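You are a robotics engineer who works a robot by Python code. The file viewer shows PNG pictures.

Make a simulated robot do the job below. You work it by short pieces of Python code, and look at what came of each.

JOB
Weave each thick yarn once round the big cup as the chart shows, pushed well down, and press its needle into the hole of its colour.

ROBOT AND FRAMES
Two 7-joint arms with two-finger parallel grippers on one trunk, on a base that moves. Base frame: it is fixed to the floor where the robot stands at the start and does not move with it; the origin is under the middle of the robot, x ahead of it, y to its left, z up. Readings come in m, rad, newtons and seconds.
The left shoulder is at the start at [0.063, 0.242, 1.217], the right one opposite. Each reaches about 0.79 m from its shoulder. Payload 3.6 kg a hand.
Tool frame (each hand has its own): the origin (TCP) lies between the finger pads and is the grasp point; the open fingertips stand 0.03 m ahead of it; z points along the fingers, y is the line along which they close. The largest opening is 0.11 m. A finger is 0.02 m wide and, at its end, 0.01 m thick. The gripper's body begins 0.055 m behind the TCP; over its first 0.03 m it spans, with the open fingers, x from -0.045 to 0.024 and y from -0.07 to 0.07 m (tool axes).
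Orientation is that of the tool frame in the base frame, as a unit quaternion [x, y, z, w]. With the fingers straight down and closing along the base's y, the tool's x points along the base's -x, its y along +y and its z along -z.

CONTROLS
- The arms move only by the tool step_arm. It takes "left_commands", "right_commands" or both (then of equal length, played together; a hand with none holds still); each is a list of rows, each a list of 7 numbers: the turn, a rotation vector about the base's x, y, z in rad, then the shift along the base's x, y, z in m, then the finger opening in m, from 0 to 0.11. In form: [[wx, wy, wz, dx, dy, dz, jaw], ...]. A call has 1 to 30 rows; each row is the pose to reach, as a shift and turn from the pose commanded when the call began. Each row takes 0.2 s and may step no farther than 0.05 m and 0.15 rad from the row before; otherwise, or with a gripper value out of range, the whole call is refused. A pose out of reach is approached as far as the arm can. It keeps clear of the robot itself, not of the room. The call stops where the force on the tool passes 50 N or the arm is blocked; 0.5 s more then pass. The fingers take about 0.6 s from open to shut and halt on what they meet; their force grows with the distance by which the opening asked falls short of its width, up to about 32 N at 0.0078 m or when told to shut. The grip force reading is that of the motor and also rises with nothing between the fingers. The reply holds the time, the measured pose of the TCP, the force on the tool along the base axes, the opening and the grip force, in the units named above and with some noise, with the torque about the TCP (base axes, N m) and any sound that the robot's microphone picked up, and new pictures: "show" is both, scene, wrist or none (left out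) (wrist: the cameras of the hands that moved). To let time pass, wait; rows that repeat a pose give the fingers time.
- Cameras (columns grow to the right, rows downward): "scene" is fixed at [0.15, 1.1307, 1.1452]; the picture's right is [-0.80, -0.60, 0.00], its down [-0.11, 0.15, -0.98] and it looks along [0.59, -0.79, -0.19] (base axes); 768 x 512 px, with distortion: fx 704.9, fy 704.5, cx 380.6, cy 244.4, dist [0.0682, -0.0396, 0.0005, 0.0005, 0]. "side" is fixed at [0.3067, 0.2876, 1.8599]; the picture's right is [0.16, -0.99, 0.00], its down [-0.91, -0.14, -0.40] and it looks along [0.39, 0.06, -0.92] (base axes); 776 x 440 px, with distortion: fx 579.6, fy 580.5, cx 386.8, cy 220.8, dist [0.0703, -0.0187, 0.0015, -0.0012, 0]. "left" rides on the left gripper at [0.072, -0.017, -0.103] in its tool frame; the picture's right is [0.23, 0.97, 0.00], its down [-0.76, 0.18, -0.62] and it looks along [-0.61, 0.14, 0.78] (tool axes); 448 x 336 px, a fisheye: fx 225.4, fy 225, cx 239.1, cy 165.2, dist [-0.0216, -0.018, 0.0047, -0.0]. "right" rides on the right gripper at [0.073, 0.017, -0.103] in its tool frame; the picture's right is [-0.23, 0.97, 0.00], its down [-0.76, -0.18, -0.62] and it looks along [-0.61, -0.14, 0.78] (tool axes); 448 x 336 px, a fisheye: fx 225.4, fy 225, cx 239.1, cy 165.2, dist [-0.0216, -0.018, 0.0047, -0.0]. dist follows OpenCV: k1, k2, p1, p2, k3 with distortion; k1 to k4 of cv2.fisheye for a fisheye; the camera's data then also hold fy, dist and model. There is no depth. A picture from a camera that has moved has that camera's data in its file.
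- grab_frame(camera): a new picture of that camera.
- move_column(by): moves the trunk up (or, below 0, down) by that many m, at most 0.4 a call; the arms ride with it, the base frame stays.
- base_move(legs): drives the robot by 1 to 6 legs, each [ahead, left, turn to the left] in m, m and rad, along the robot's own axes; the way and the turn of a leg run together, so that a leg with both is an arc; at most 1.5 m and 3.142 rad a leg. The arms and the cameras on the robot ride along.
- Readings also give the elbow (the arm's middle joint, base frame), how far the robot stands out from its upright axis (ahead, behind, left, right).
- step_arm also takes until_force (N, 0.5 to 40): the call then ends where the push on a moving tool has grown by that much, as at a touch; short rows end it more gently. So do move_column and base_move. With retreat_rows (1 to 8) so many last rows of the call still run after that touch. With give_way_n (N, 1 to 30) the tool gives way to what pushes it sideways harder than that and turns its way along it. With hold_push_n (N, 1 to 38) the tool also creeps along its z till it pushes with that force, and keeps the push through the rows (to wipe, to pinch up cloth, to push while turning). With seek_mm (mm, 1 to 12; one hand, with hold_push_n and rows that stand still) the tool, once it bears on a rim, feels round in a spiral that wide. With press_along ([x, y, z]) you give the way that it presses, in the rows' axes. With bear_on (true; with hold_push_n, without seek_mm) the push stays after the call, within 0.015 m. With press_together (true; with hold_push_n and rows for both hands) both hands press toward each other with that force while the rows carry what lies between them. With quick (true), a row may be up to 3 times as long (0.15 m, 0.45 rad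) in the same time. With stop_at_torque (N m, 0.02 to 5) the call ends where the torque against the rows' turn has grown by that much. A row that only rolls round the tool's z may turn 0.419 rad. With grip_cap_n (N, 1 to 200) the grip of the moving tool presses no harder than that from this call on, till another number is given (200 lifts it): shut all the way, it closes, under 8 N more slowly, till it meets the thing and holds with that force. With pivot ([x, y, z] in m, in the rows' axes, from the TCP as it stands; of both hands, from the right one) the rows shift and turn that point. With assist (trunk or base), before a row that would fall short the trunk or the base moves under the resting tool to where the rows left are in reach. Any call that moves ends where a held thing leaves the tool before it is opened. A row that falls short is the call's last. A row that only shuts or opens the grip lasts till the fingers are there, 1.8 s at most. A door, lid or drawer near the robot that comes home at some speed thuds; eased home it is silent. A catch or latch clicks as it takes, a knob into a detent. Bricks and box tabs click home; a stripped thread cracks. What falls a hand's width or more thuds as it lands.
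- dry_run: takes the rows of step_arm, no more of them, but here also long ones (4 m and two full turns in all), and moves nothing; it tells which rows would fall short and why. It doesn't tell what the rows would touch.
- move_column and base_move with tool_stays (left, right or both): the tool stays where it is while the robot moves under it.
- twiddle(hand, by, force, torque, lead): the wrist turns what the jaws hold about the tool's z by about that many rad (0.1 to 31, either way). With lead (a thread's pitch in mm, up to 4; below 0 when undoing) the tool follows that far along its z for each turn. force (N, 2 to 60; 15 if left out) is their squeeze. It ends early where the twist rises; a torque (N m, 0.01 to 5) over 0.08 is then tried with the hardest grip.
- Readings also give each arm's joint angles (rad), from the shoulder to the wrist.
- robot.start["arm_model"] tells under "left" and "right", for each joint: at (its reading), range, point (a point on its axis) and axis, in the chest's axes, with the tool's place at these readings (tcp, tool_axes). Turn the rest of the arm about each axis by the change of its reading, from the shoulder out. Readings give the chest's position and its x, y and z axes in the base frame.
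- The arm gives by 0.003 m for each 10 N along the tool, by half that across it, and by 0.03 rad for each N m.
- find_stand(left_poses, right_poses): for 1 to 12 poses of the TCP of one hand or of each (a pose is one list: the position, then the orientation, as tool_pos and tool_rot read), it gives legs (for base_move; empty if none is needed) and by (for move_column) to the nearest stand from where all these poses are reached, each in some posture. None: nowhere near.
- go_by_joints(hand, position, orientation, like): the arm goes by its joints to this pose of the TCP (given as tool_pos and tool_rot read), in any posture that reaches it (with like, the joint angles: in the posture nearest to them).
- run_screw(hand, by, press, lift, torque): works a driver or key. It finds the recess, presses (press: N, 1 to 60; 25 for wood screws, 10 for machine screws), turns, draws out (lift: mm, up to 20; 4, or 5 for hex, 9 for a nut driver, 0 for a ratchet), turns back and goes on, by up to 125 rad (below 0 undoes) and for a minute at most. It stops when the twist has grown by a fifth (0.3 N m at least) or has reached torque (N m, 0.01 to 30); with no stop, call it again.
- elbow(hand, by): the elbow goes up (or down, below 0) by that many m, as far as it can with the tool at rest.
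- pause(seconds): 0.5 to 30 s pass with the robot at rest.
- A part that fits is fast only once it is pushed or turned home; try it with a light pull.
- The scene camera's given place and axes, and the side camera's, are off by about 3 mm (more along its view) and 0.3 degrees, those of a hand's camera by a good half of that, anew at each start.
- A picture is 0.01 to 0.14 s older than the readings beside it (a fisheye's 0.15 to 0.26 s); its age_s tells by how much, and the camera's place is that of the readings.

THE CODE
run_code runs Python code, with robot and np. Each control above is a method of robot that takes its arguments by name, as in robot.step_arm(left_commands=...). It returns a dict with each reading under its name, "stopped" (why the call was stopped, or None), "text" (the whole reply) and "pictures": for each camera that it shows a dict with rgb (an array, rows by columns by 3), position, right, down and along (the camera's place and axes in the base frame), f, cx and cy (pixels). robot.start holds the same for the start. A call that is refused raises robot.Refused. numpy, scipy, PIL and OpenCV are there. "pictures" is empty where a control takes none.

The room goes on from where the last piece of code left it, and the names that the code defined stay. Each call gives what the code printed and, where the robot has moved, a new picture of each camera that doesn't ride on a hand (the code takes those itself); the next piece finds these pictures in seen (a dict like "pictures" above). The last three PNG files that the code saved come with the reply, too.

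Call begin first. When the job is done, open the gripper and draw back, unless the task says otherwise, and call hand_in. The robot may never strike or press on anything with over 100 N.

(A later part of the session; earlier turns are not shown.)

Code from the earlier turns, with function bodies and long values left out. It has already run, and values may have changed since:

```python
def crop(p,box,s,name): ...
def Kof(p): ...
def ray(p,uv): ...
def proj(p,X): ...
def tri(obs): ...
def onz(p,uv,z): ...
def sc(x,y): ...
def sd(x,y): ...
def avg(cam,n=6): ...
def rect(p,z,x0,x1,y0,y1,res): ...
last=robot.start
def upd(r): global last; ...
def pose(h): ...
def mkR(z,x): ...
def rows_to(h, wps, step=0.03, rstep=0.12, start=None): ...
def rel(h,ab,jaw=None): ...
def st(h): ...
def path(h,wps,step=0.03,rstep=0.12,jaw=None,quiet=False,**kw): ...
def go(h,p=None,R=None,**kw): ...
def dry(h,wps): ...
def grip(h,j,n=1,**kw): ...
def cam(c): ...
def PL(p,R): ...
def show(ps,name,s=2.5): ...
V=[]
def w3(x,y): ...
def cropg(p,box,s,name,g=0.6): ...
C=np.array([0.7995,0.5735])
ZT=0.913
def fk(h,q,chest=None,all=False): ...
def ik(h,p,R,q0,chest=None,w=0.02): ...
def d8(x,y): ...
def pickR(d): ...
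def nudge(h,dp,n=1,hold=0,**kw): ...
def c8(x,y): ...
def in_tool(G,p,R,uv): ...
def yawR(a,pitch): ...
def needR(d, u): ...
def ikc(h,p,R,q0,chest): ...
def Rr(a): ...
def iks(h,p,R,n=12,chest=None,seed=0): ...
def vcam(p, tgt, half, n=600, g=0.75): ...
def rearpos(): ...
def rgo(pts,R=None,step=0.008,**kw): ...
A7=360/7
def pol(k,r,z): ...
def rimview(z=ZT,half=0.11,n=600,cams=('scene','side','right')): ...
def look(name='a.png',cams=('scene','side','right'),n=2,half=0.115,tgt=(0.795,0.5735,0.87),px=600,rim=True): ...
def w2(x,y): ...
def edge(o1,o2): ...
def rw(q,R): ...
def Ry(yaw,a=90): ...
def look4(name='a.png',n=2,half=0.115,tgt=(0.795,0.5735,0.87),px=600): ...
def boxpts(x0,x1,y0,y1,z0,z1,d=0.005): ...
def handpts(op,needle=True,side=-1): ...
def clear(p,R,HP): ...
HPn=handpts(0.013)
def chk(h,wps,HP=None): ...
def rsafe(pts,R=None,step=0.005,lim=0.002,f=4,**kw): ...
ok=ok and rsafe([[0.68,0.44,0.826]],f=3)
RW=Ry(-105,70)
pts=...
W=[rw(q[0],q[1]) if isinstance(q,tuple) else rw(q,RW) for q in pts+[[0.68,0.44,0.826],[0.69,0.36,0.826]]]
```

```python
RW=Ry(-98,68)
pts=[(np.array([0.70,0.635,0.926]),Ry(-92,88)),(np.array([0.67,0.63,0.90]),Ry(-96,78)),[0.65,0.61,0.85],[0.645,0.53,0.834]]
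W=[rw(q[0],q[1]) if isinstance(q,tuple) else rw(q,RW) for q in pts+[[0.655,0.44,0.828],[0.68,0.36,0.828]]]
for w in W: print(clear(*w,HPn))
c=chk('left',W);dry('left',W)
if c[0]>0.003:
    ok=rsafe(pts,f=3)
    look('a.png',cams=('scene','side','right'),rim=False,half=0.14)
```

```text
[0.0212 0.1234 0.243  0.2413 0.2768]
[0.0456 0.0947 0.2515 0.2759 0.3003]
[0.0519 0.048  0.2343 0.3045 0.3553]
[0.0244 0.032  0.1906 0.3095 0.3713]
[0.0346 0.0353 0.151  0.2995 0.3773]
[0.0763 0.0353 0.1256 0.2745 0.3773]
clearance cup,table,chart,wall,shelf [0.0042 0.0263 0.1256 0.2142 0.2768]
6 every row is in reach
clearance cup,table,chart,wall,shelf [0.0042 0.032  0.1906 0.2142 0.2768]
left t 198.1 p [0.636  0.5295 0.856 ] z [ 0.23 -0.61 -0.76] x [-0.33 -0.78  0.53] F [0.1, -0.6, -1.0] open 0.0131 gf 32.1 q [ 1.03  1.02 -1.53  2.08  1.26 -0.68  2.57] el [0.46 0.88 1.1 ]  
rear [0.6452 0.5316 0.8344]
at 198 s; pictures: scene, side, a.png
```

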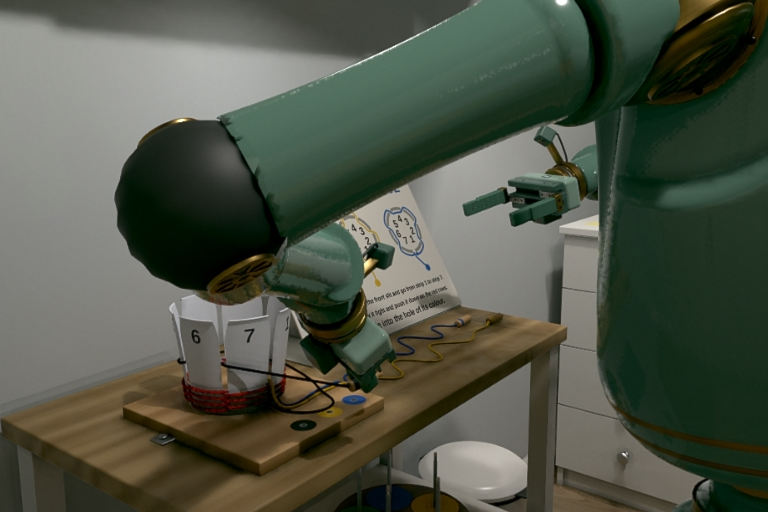

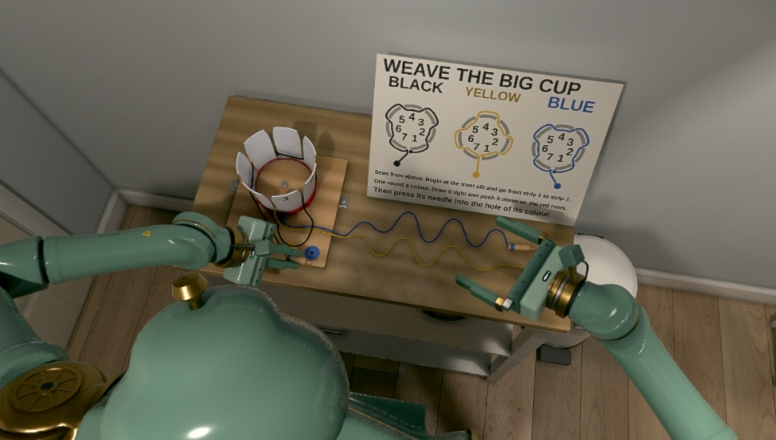

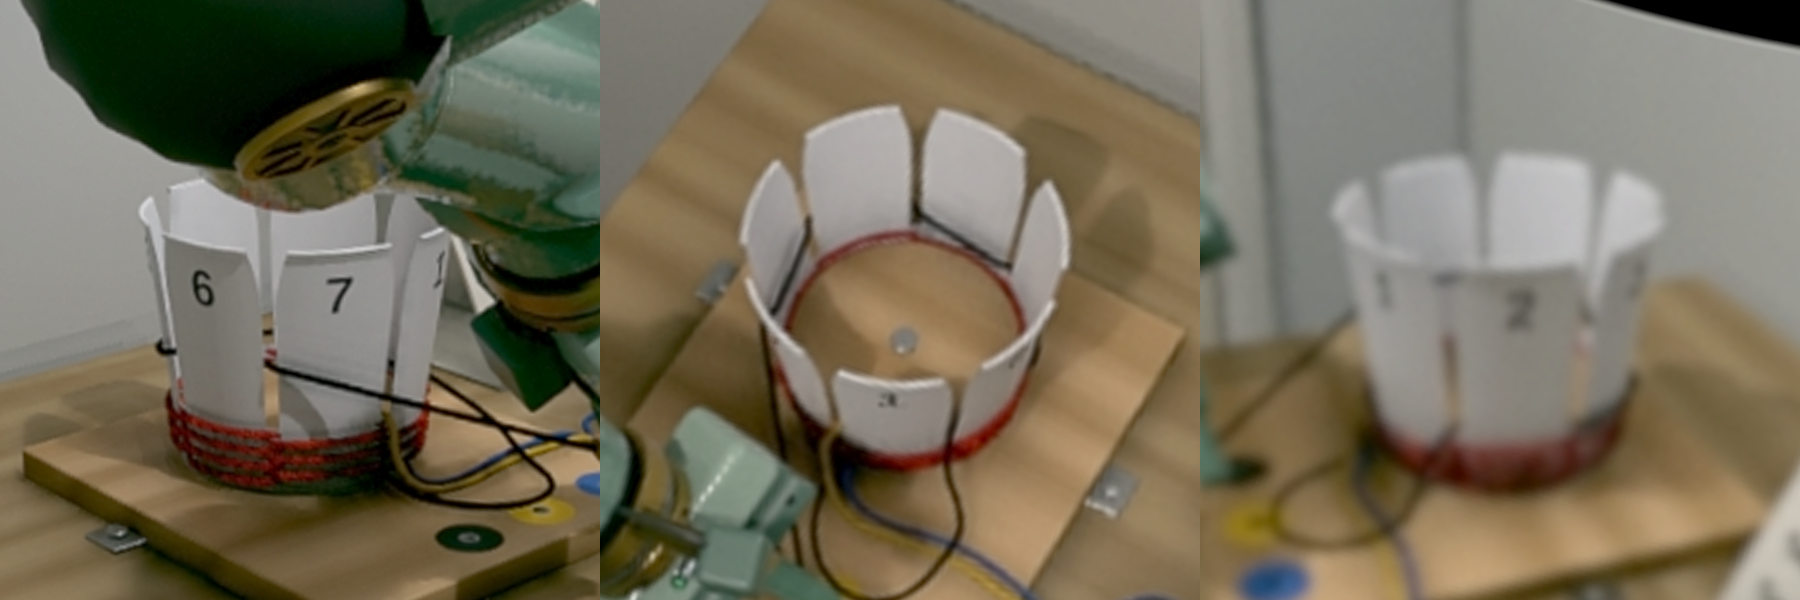

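```python
ok=rsafe([[0.645,0.47,0.818],[0.645,0.43,0.806]],f=2.5)
look('a.png',cams=('scene','side','right'),rim=False,half=0.14)
ok=ok and rsafe([[0.645,0.36,0.803]],f=2.5,step=0.003)
look('b.png',cams=('scene','side','right'),rim=False,half=0.14)
```

```text
clearance cup,table,chart,wall,shelf [0.024  0.0133 0.1482 0.3095 0.3723]
left t 200.9 p [0.636  0.4842 0.8439] z [ 0.22 -0.61 -0.76] x [-0.33 -0.78  0.53] F [0.1, 0.4, -0.2] open 0.0131 gf 31.7 q [ 0.99  0.87 -1.5   2.04  1.14 -0.75  2.71] el [0.48 0.85 1.07] STOP stopped in row 11 (left hand): the force on the tool changed by as much as was asked; the commanded pose now lies on the row's line, as far along as the tool got
rear [0.6451 0.4862 0.8223]
at 201 s; pictures: scene, side, a.png, b.png
```

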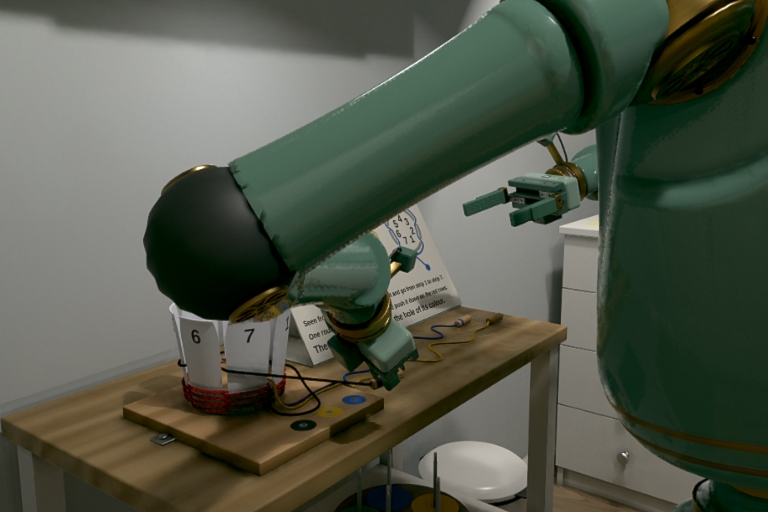

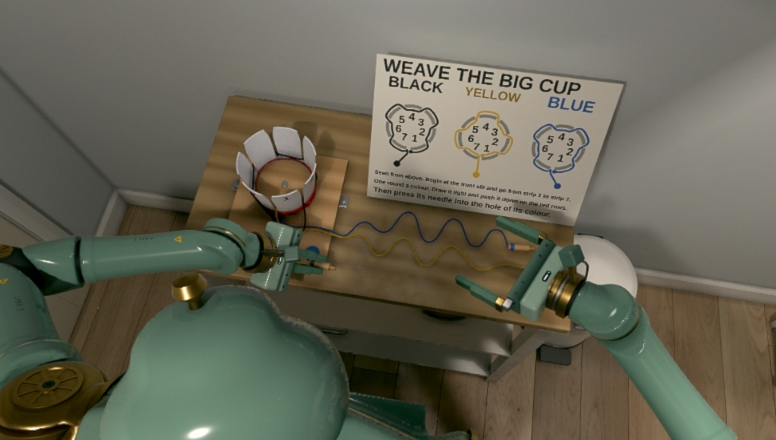

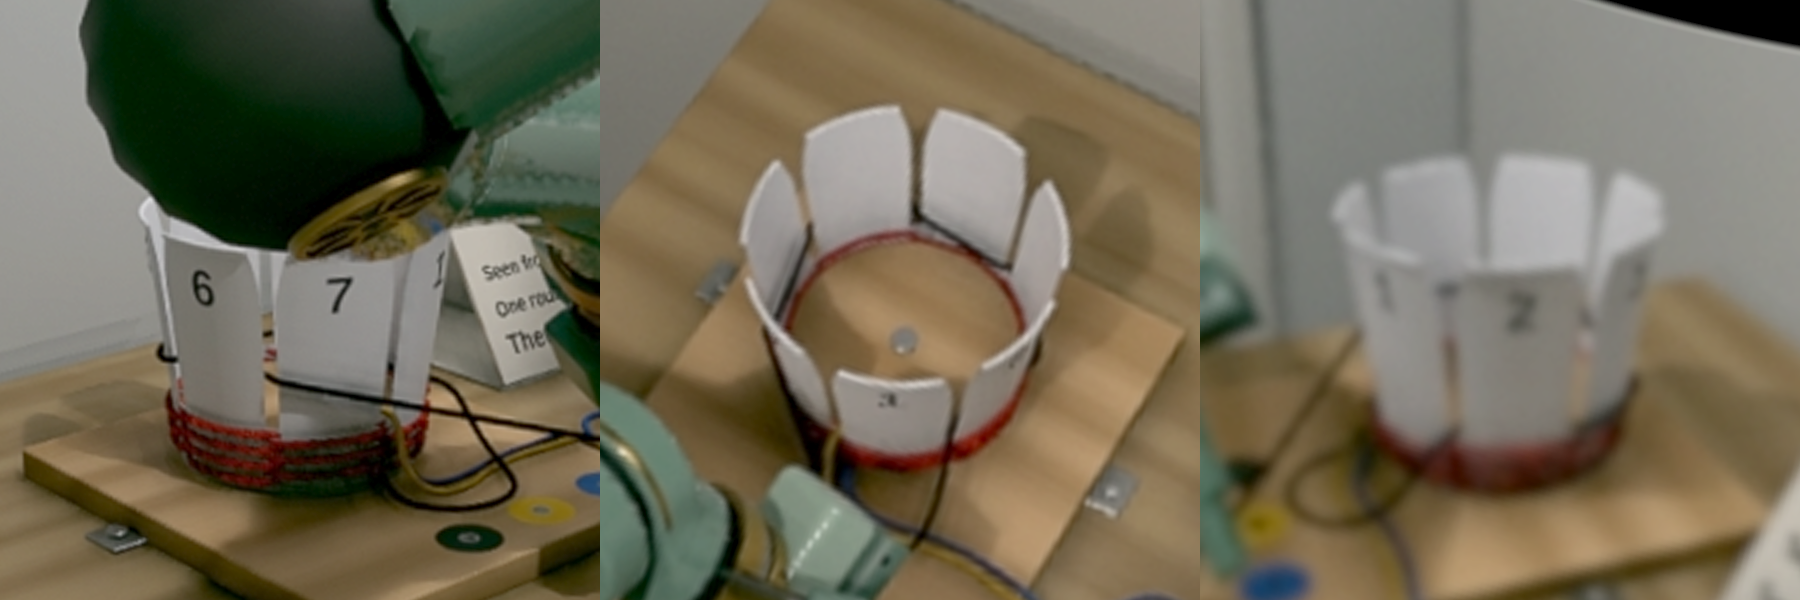

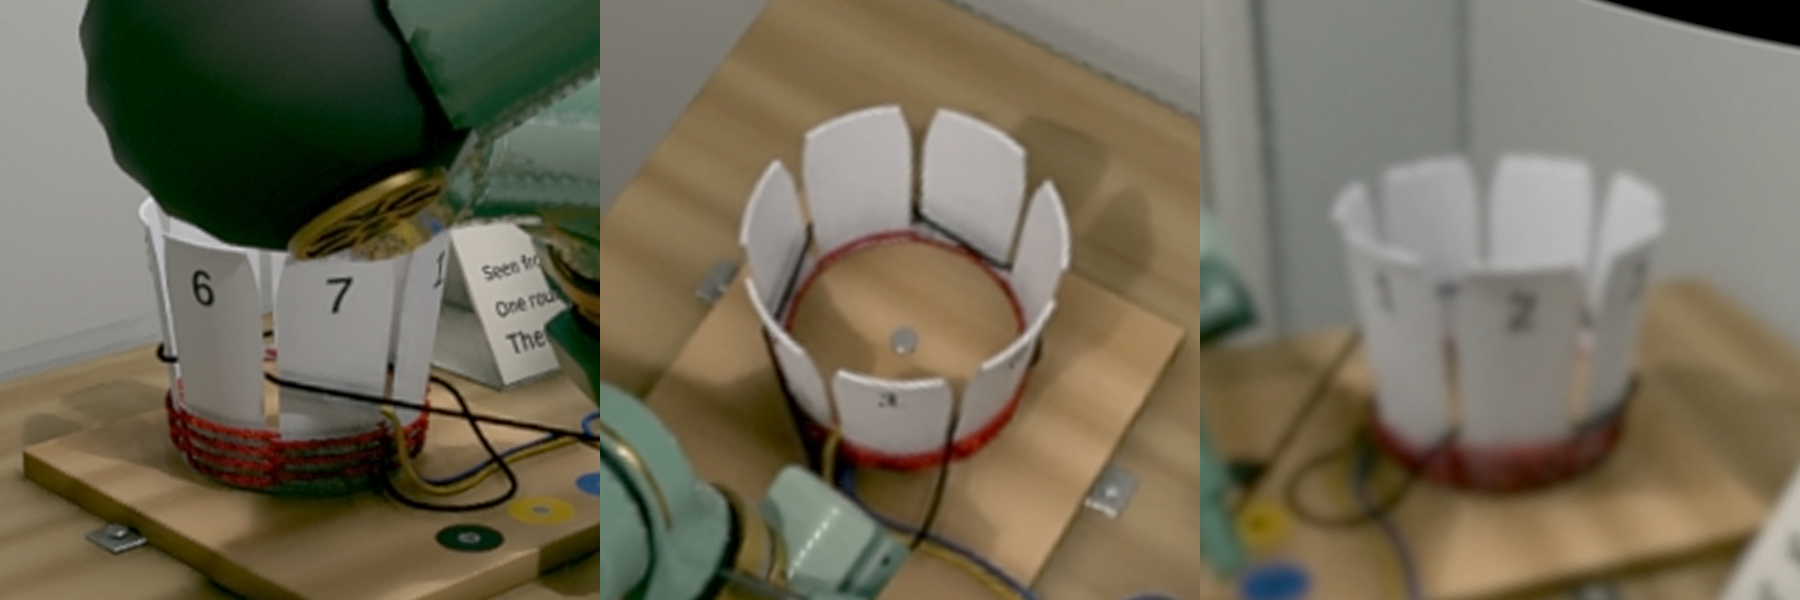

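```python
ok=rsafe([[0.645,0.47,0.818],[0.645,0.43,0.806]],f=4,step=0.004)
look('a.png',cams=('scene','side','right'),rim=False,half=0.14)
ok=ok and rsafe([[0.645,0.36,0.803]],f=4,step=0.003)
look('b.png',cams=('scene','side','right'),rim=False,half=0.14)
```

```text
clearance cup,table,chart,wall,shelf [0.0295 0.0133 0.1482 0.3092 0.3841]
left t 204.8 p [0.6367 0.4288 0.828 ] z [ 0.22 -0.61 -0.76] x [-0.32 -0.78  0.53] F [1.2, 1.0, 0.6] open 0.0131 gf 32.5 q [ 0.93  0.69 -1.48  1.96  1.03 -0.84  2.85] el [0.49 0.81 1.03]  
rear [0.6457 0.4309 0.8063]
clearance cup,table,chart,wall,shelf [0.0522 0.0103 0.1435 0.3085 0.3989]
left t 211.7 p [0.6363 0.3619 0.8257] z [ 0.23 -0.61 -0.76] x [-0.33 -0.79  0.53] F [1.4, 3.8, 0.1] open 0.0131 gf 32.3 q [ 0.71  0.44 -1.22  1.86  0.98 -1.1   2.83] el [0.48 0.74 0.97] STOP stopped in row 24 (left hand): the force on the tool changed by as much as was asked; the commanded pose now lies on the row's line, as far along as the tool got
rear [0.6455 0.3641 0.8041]
at 212 s; pictures: scene, side, a.png, b.png
```

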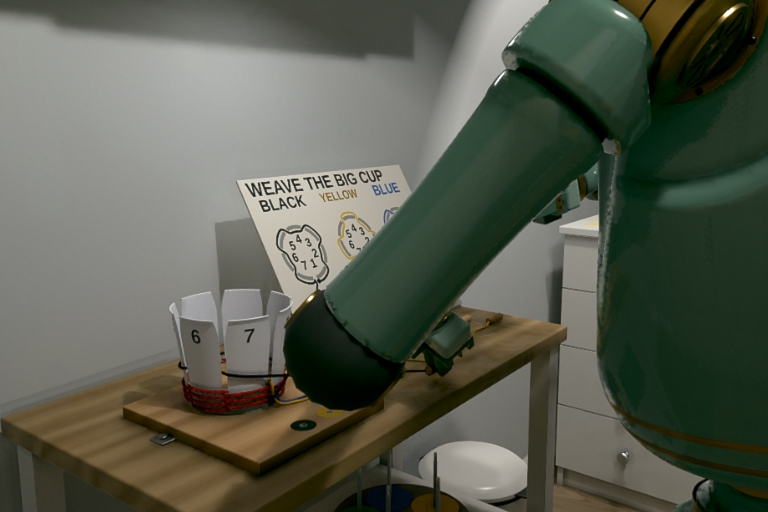

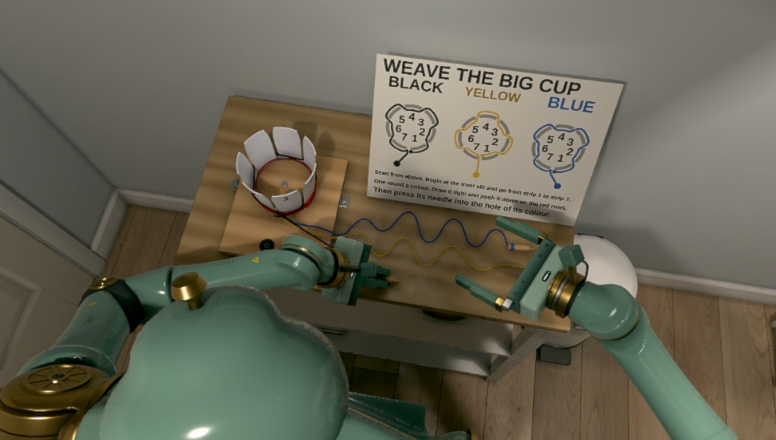

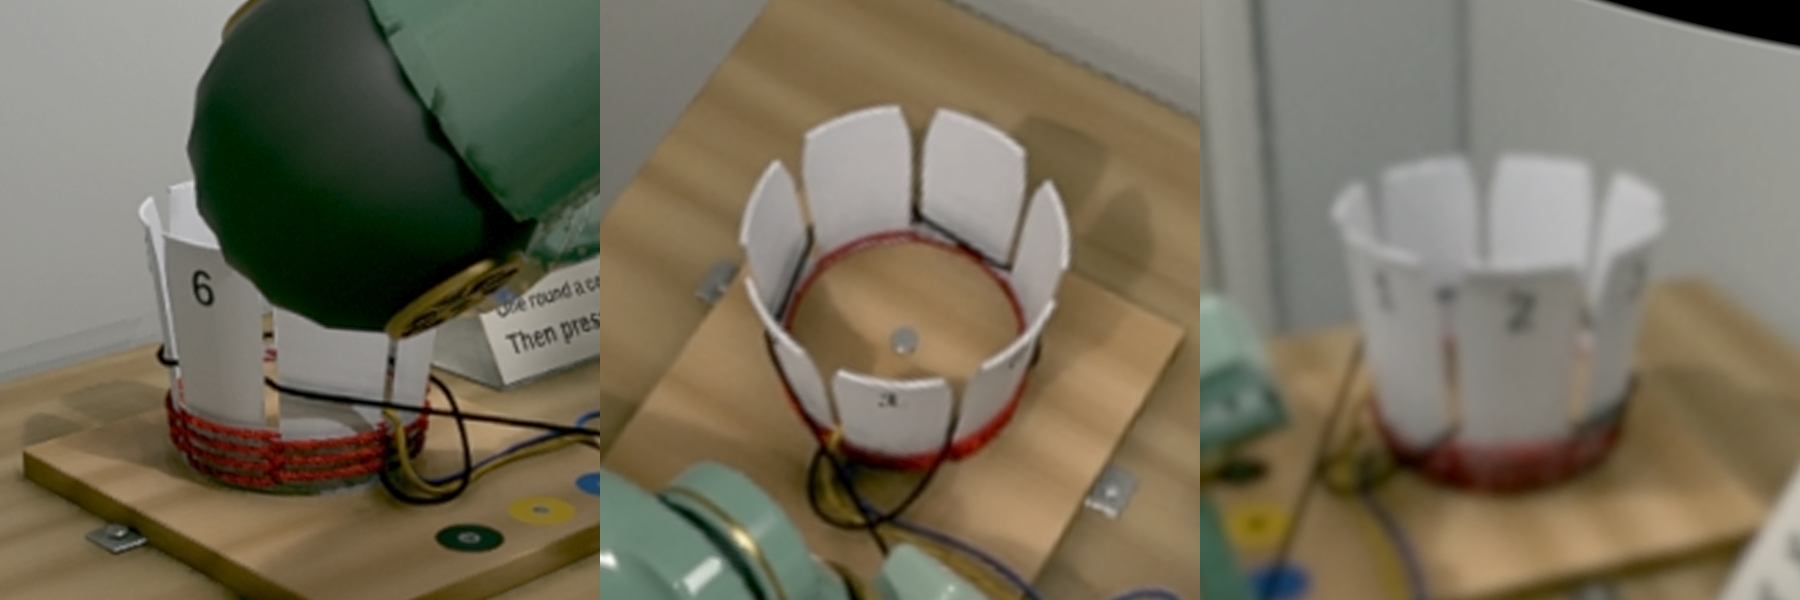

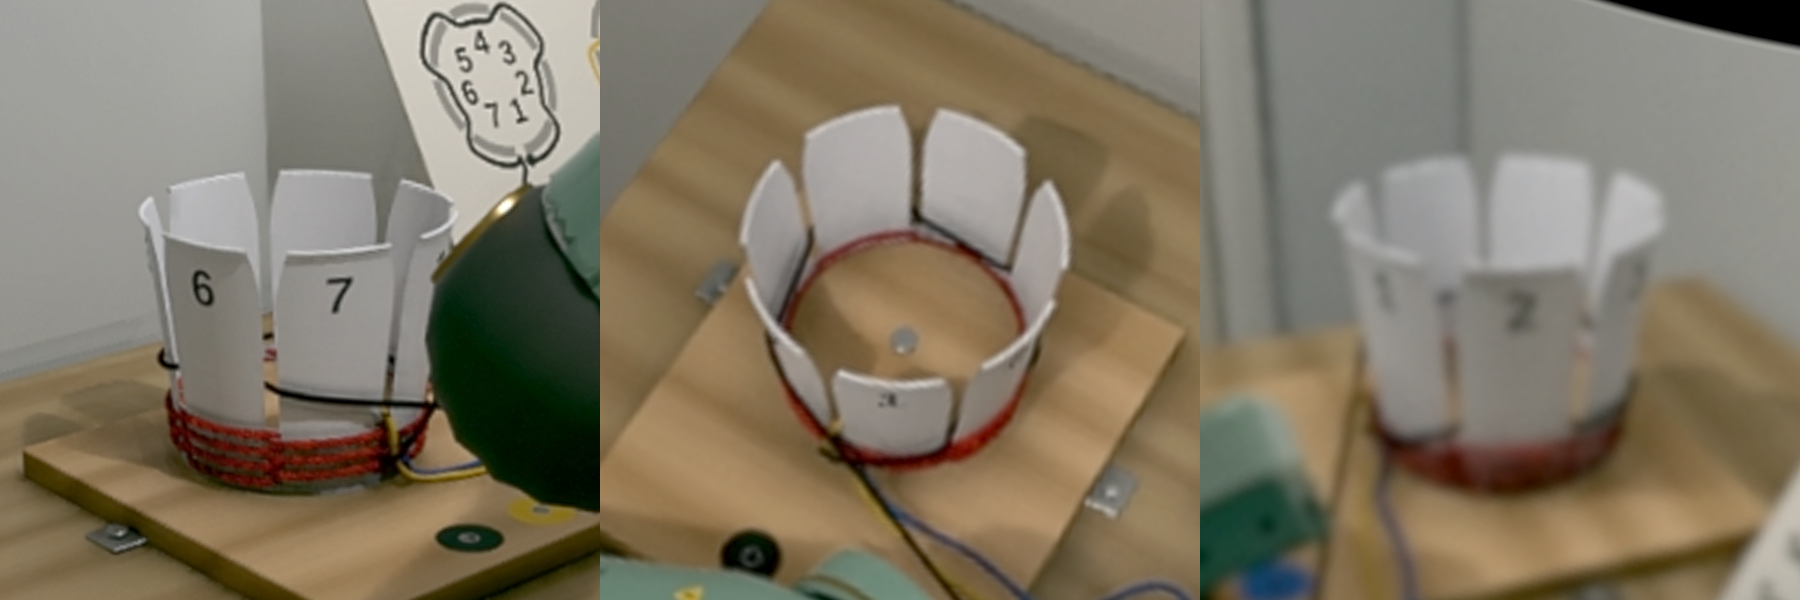

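```python
rsafe([[0.648,0.378,0.815]],f=5)
r=upd(robot.elbow(hand='left',by=0.15));st('left')
RW=Ry(-105,90)
dry('left',[rw([0.648,0.378,0.80],RW),rw([0.648,0.378,0.787],RW)])
```

```text
clearance cup,table,chart,wall,shelf [0.0795 0.0141 0.1456 0.3065 0.3903]
left t 213.0 p [0.6385 0.375  0.837 ] z [ 0.22 -0.62 -0.75] x [-0.33 -0.78  0.54] F [0.4, -0.2, -0.9] open 0.0131 gf 31.4 q [ 0.72  0.49 -1.21  1.9   1.03 -1.09  2.81] el [0.48 0.76 0.98]  
rear [0.6477 0.3768 0.8154]
left t 214.1 p [0.6386 0.3752 0.8366] z [ 0.22 -0.62 -0.75] x [-0.33 -0.77  0.54] F [-0.2, -0.2, 0.3] open 0.0131 gf 32.3 q [ 1.01  0.54 -1.55  1.9   0.96 -0.87  3.01] el [0.53 0.77 1.03]  
3 every row is in reach
at 214 s; pictures: scene, side
```

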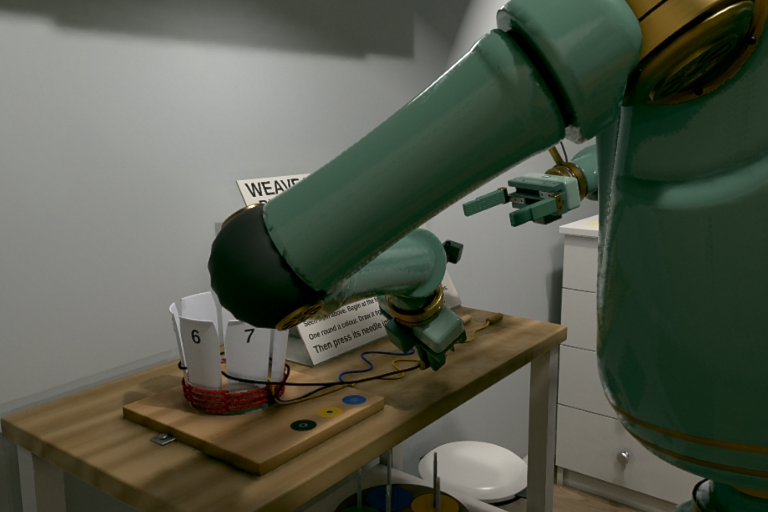

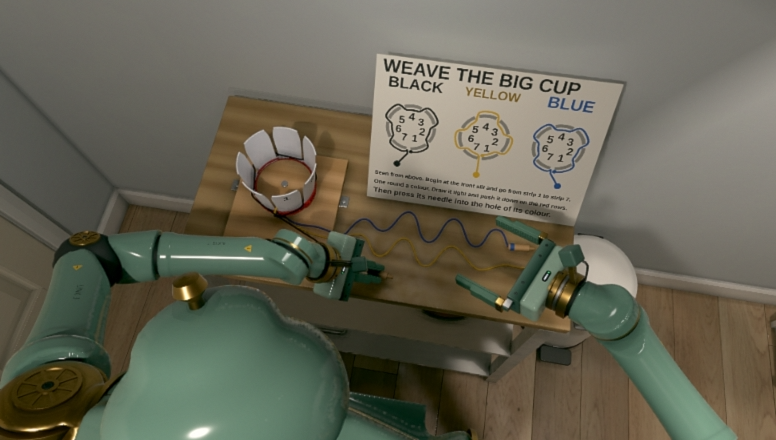

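```python
rsafe([[0.648,0.378,0.80]],f=4)
nudge('left',[0,0,-0.016],12,until_force=2)
print(rearpos())
parkp,parkR=pose('left')
grip('left',0.022,2)
nudge('left',[0,0,0.05],5)
G=avg('left',2);show([G],'a.png',2.5)
```

```text
clearance cup,table,chart,wall,shelf [0.0415 0.013  0.105  0.275  0.3909]
left t 216.4 p [0.6467 0.3735 0.8234] z [-0.15 -0.55 -0.82] x [-0.21 -0.79  0.57] F [-0.8, -0.7, 0.0] open 0.0131 gf 32.3 q [ 1.15  0.42 -1.59  1.59  1.77 -1.03  2.62] el [0.56 0.73 1.05]  
rear [0.6475 0.3767 0.8001]
left t 218.9 p [0.6472 0.3737 0.8133] z [-0.15 -0.55 -0.82] x [-0.21 -0.79  0.57] F [-0.8, 0.5, 1.9] open 0.0131 gf 32.2 q [ 1.13  0.41 -1.59  1.56  1.76 -1.02  2.59] el [0.56 0.73 1.05] STOP stopped in row 9 (left hand): the force on the tool changed by as much as was asked; the commanded pose now lies on the row's line, as far along as the tool got
[0.648  0.3769 0.79  ]
left t 219.8 p [0.6455 0.373  0.8121] z [-0.15 -0.55 -0.82] x [-0.21 -0.79  0.57] F [0.6, -0.3, 0.0] open 0.0215 gf 0.0 q [ 1.13  0.41 -1.59  1.56  1.76 -1.02  2.59] el [0.56 0.73 1.05]  
left t 221.1 p [0.6455 0.3738 0.8632] z [-0.15 -0.55 -0.82] x [-0.21 -0.79  0.57] F [0.1, 0.1, -0.3] open 0.0215 gf 0.0 q [ 1.23  0.45 -1.58  1.68  1.81 -1.08  2.71] el [0.57 0.74 1.08]
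at 221 s; pictures: scene, side, a.png
```

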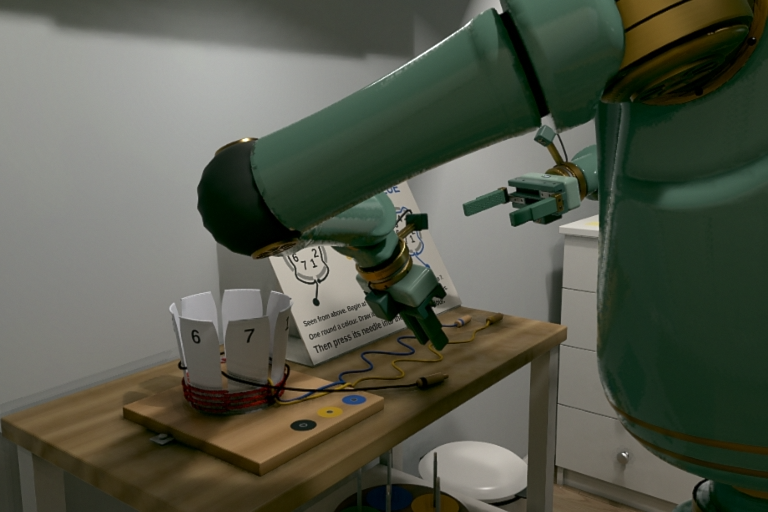

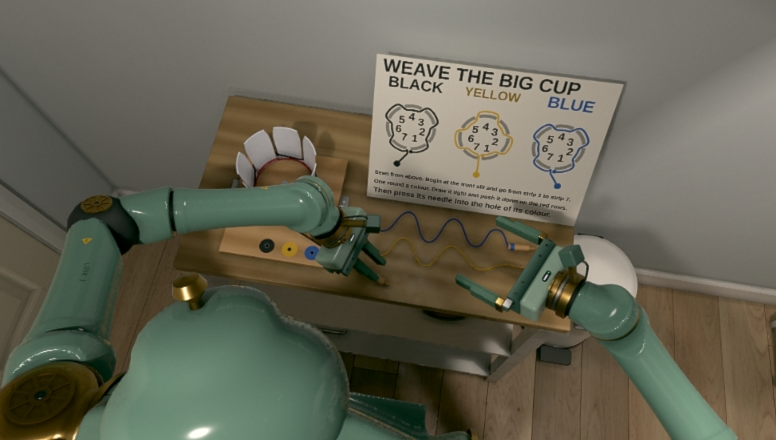

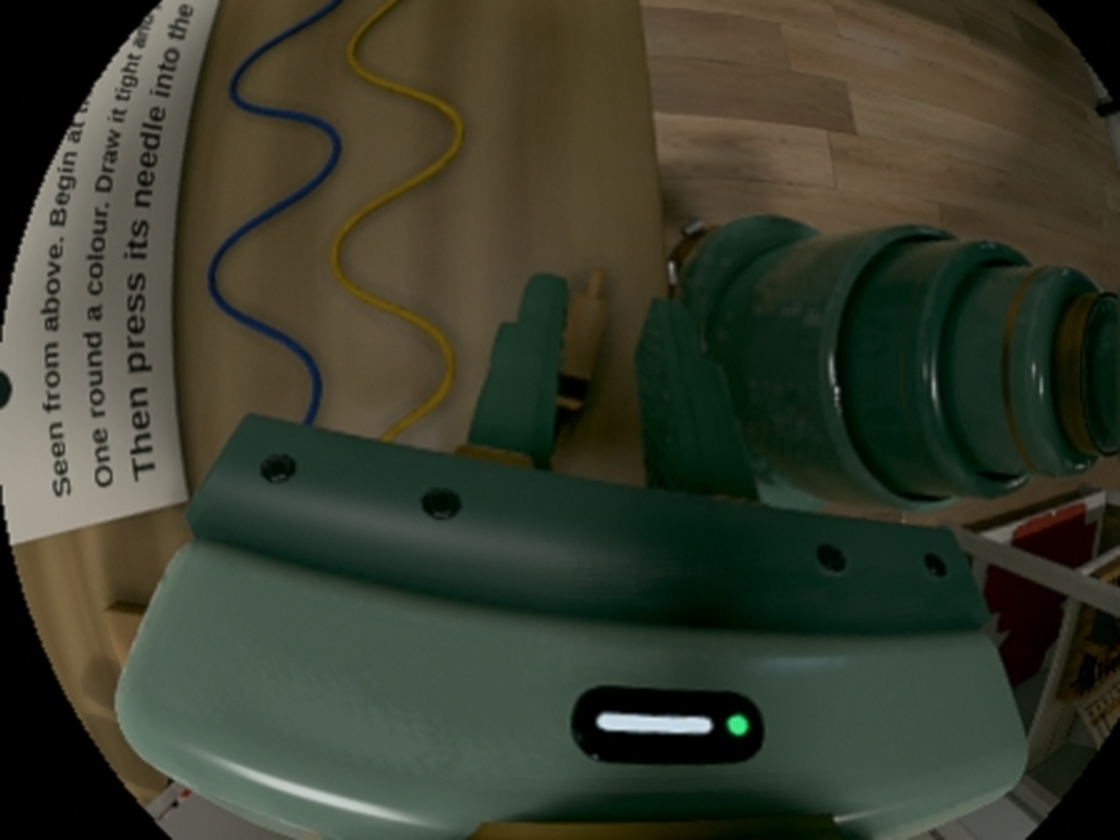

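```python
for k,a,b in [(2,(604,165),(603,145)),(3,(659,247),(658,236)),(4,(772,277),(777,267)),(5,(872,233),(877,210))]:
    for X in (onz(V[0],w3(*a),0.826),onz(V[1],w3(*b),0.826)):
        print(k,np.hypot(*(X[:2]-C)).round(4),(((np.degrees(np.arctan2(X[1]-C[1],X[0]-C[0]))-180)%360)/A7).round(3),end='  ')
    print()
FL=0.013/0.089
def rwall(z): return 0.074-(ZT-z)*FL
def straddle(k,z,dr=0,sgn=None):
    a=np.radians(180+A7*k);er=np.array([np.cos(a),np.sin(a),0])
    zt=-(er*FL+np.array([0,0,1.]));zt/=np.linalg.norm(zt)
    xt=np.array([-er[1],er[0],0])
    if (sgn is None and xt[0]>0) or sgn==-1: xt=-xt
    R=mkR(zt,xt);return pol(k,rwall(z)+dr,z)-0.03*zt,R
path('left',[([0.66,0.42,1.0],None),([0.72,0.52,1.02],mkR([0,0,-1],[-1,-0.3,0]))],jaw=0.008)
go('right',[0.70,0.31,0.97],mkR([0.42,0.85,-0.22],[0,0,1]))
for k in range(1,7):
    print(k,end=' ');dry('left',[straddle(k,0.93),straddle(k,0.83)])
```

```text
2 0.0593 1.972  2 0.0577 2.001  
3 0.0584 2.931  3 0.0579 2.968  
4 0.0598 3.984  4 0.0609 4.019  
5 0.0617 4.971  5 0.0619 4.988  
left t 224.7 p [0.722  0.5205 1.0202] z [-0.01  0.   -1.  ] x [-0.96 -0.28  0.01] F [0.5, -0.2, 1.0] open 0.0072 gf 0.0 q [ 1.69  0.57 -1.57  1.74  2.19 -1.92  2.09] el [0.59 0.77 1.21]  
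right t 226.5 p [0.6989 0.3105 0.9711] z [ 0.43  0.88 -0.22] x [0.1  0.2  0.97] F [-0.2, -0.6, 0.9] open 0.1099 gf 0.0 q [ 0.58  0.83 -0.86  2.01 -1.72  0.42 -0.79] el [ 0.42 -0.07  1.01]  
1 5 every row is in reach
2 4 every row is in reach
3 5 left hand would fall short: row 5 (row 5: the arm is stretched; short by 0.023 m and 0.0 rad; the last pose is in reach with the trunk moved by -0.1 m; with assist the robot looks for a place from which the rows are in reach)
4 6 every row is in reach
5 4 every row is in reach
6 4 every row is in reach
at 227 s; pictures: scene, side
```

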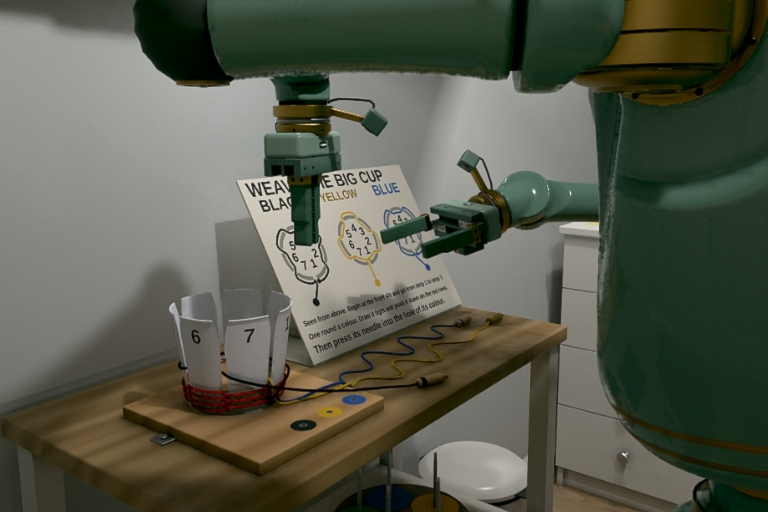

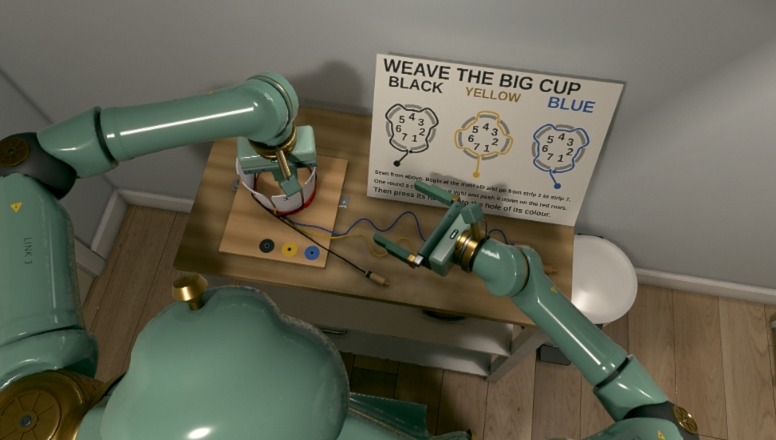

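```python
FL=0.0135/0.089
r=upd(robot.move_column(by=-0.07,tool_stays='both'));print(r['stopped'],r['chest position'])
path('left',[straddle(1,0.95)],step=0.015,rstep=0.08,jaw=0.009)
path('left',[straddle(1,0.918)],step=0.005,until_force=3)
look4('a.png',half=0.08,tgt=pol(1,0.06,0.89))
```

```text
None [0.3063, 0.3916, 1.1426]
left t 231.3 p [0.7469 0.5069 0.9801] z [ 0.1   0.11 -0.99] x [-0.78  0.63 -0.01] F [0.0, -0.1, -0.7] open 0.0072 gf 0.1 q [ 1.7   0.48 -1.41  1.76  2.23 -2.25  1.38] el [0.62 0.75 1.13]  
left t 233.1 p [0.7497 0.5118 0.9475] z [ 0.09  0.11 -0.99] x [-0.78  0.62 -0.  ] F [0.1, 0.4, -0.6] open 0.0072 gf 0.0 q [ 1.61  0.49 -1.39  1.76  2.13 -2.23  1.36] el [0.62 0.76 1.1 ]
at 233 s; pictures: scene, side, a.png
```

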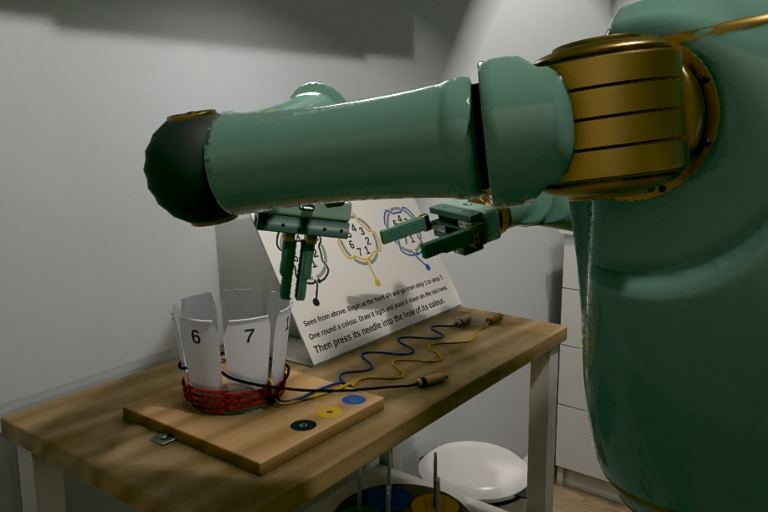

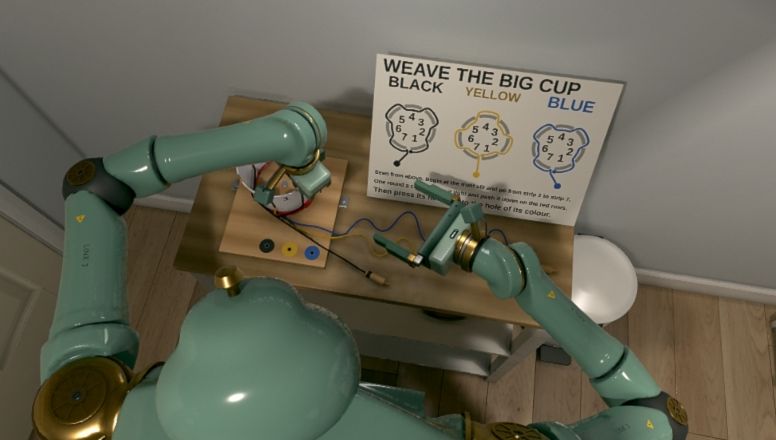

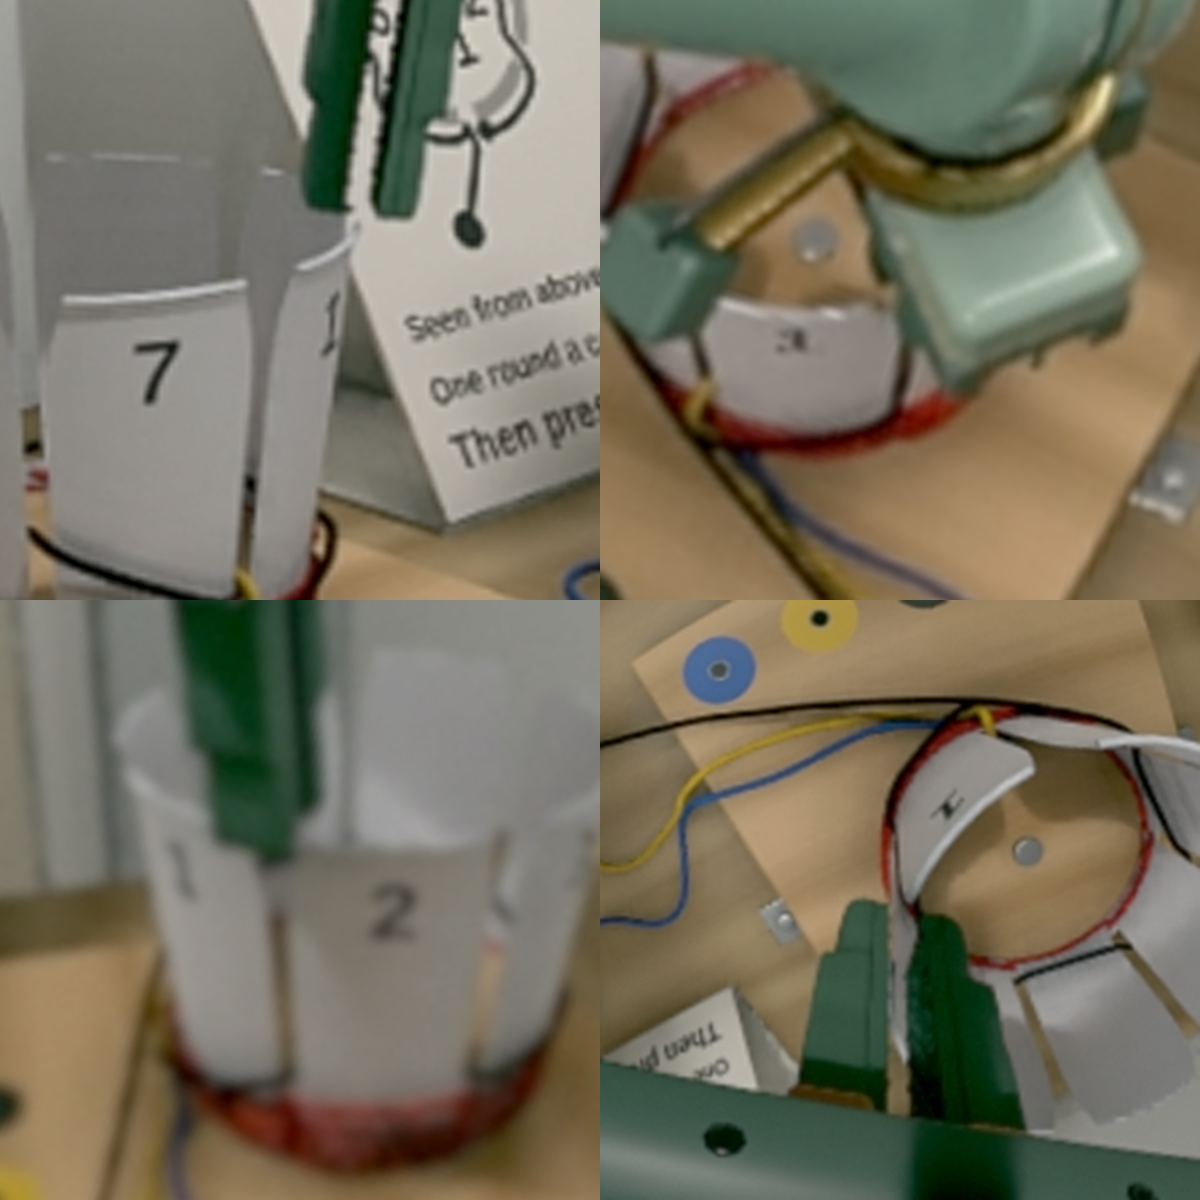

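```python
def tipz():
    p,R=pose('left');return p+R.apply([0,0,0.03])
path('left',[straddle(1,0.86)],step=0.005,until_force=5)
print(tipz())
if not last['stopped']:
    path('left',[straddle(1,0.826)],step=0.002,until_force=4)
print(tipz())
look4('a.png',half=0.08,tgt=pol(1,0.06,0.87))
```

```text
left t 235.9 p [0.7555 0.5187 0.8882] z [ 0.09  0.12 -0.99] x [-0.79  0.62  0.  ] F [0.4, -0.1, 0.3] open 0.0072 gf 0.0 q [ 1.46  0.49 -1.37  1.72  1.94 -2.17  1.27] el [0.61 0.75 1.06]  
[0.7583 0.5224 0.8586]
left t 239.6 p [0.758  0.5213 0.8631] z [ 0.09  0.12 -0.99] x [-0.78  0.63  0.01] F [-0.8, 1.3, 1.8] open 0.0072 gf 0.1 q [ 1.4   0.48 -1.36  1.69  1.86 -2.12  1.2 ] el [0.6  0.75 1.04] STOP stopped in row 16 (left hand): the force on the tool changed by as much as was asked; the commanded pose now lies on the row's line, as far along as the tool got
[0.7606 0.5248 0.8334]
at 240 s; pictures: scene, side, a.png
```

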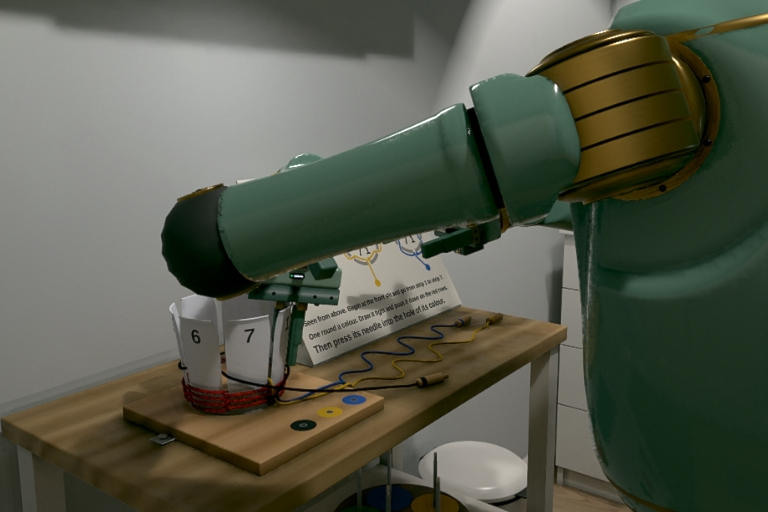

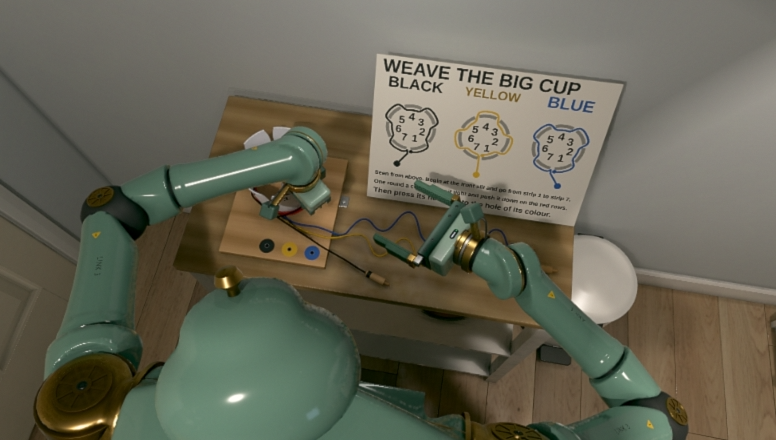

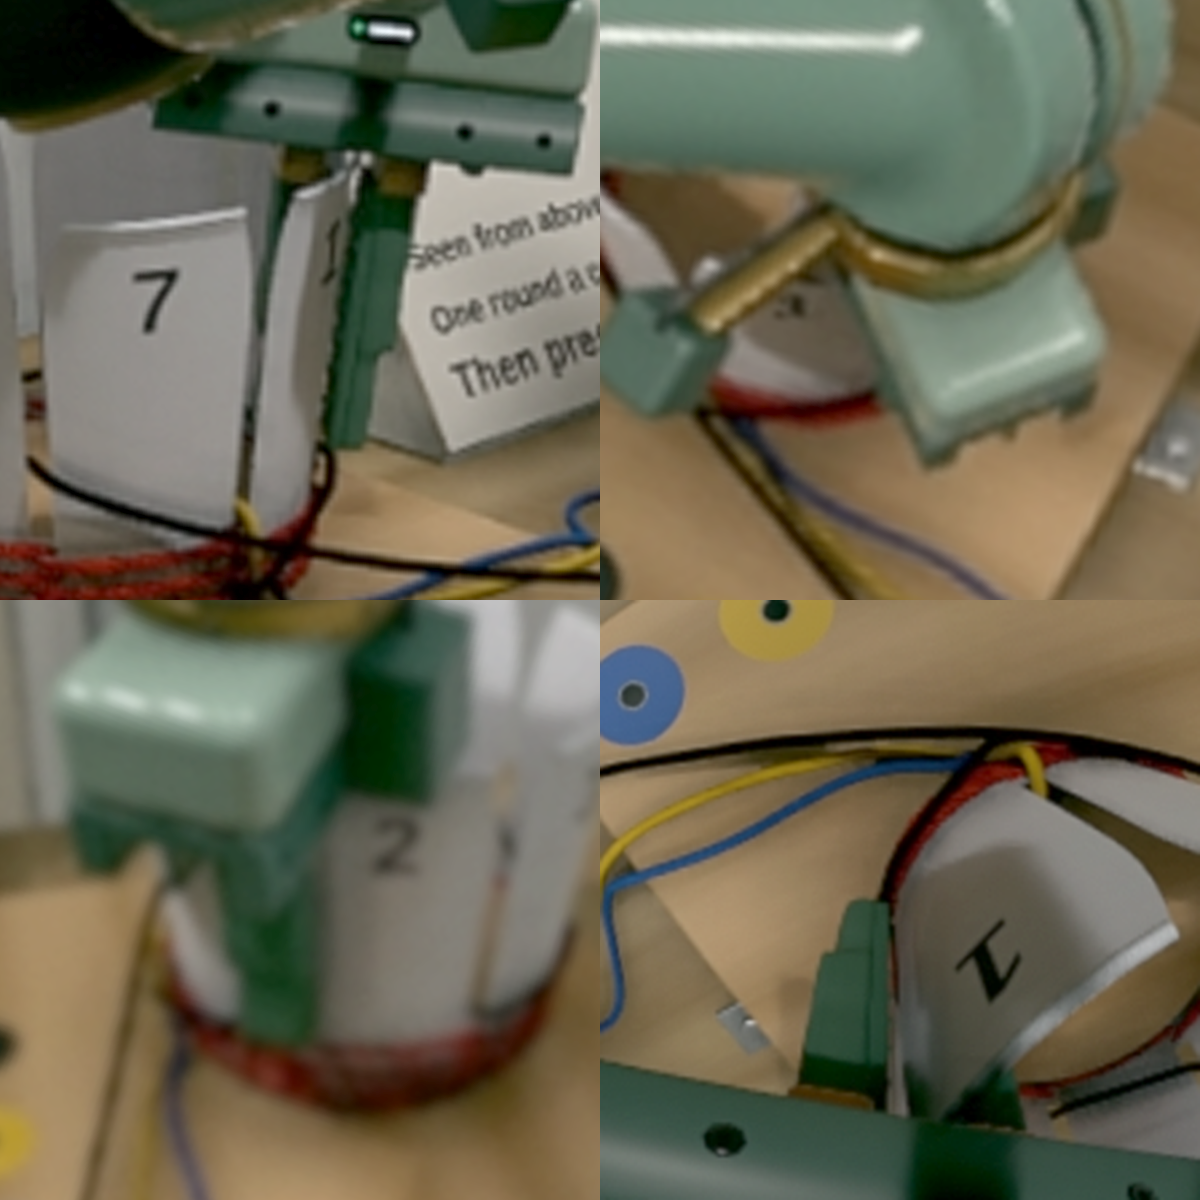

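```python
def contact(h='left'):
    p,R=pose(h);F=np.array(last[h+'_ft_force']);M=np.array(last[h+'_moment'])
    r=np.cross(F,M)/(F@F);print('F tool',R.inv().apply(F).round(1),'r tool',R.inv().apply(r).round(4))
zt=pose('left')[1].apply([0,0,1])
nudge('left',zt*0.0015,1,hold=4);contact();print(tipz())
path('left',[straddle(1,0.935)],step=0.01)
```

```text
left t 240.6 p [0.758  0.5214 0.863 ] z [ 0.09  0.12 -0.99] x [-0.78  0.63  0.01] F [-0.9, -0.2, 4.0] open 0.0072 gf 0.0 q [ 1.4   0.48 -1.36  1.69  1.86 -2.12  1.2 ] el [0.6  0.75 1.04]  
F tool [ 0.6 -0.1 -4.1] r tool [ 0.0195 -0.0023  0.003 ]
[0.7606 0.5249 0.8333]
left t 243.3 p [0.7496 0.5109 0.9609] z [ 0.1   0.12 -0.99] x [-0.78  0.62 -0.  ] F [0.9, -0.4, 0.2] open 0.0072 gf 0.0 q [ 1.66  0.48 -1.39  1.76  2.18 -2.25  1.39] el [0.62 0.75 1.11]
at 243 s; pictures: scene, side
```

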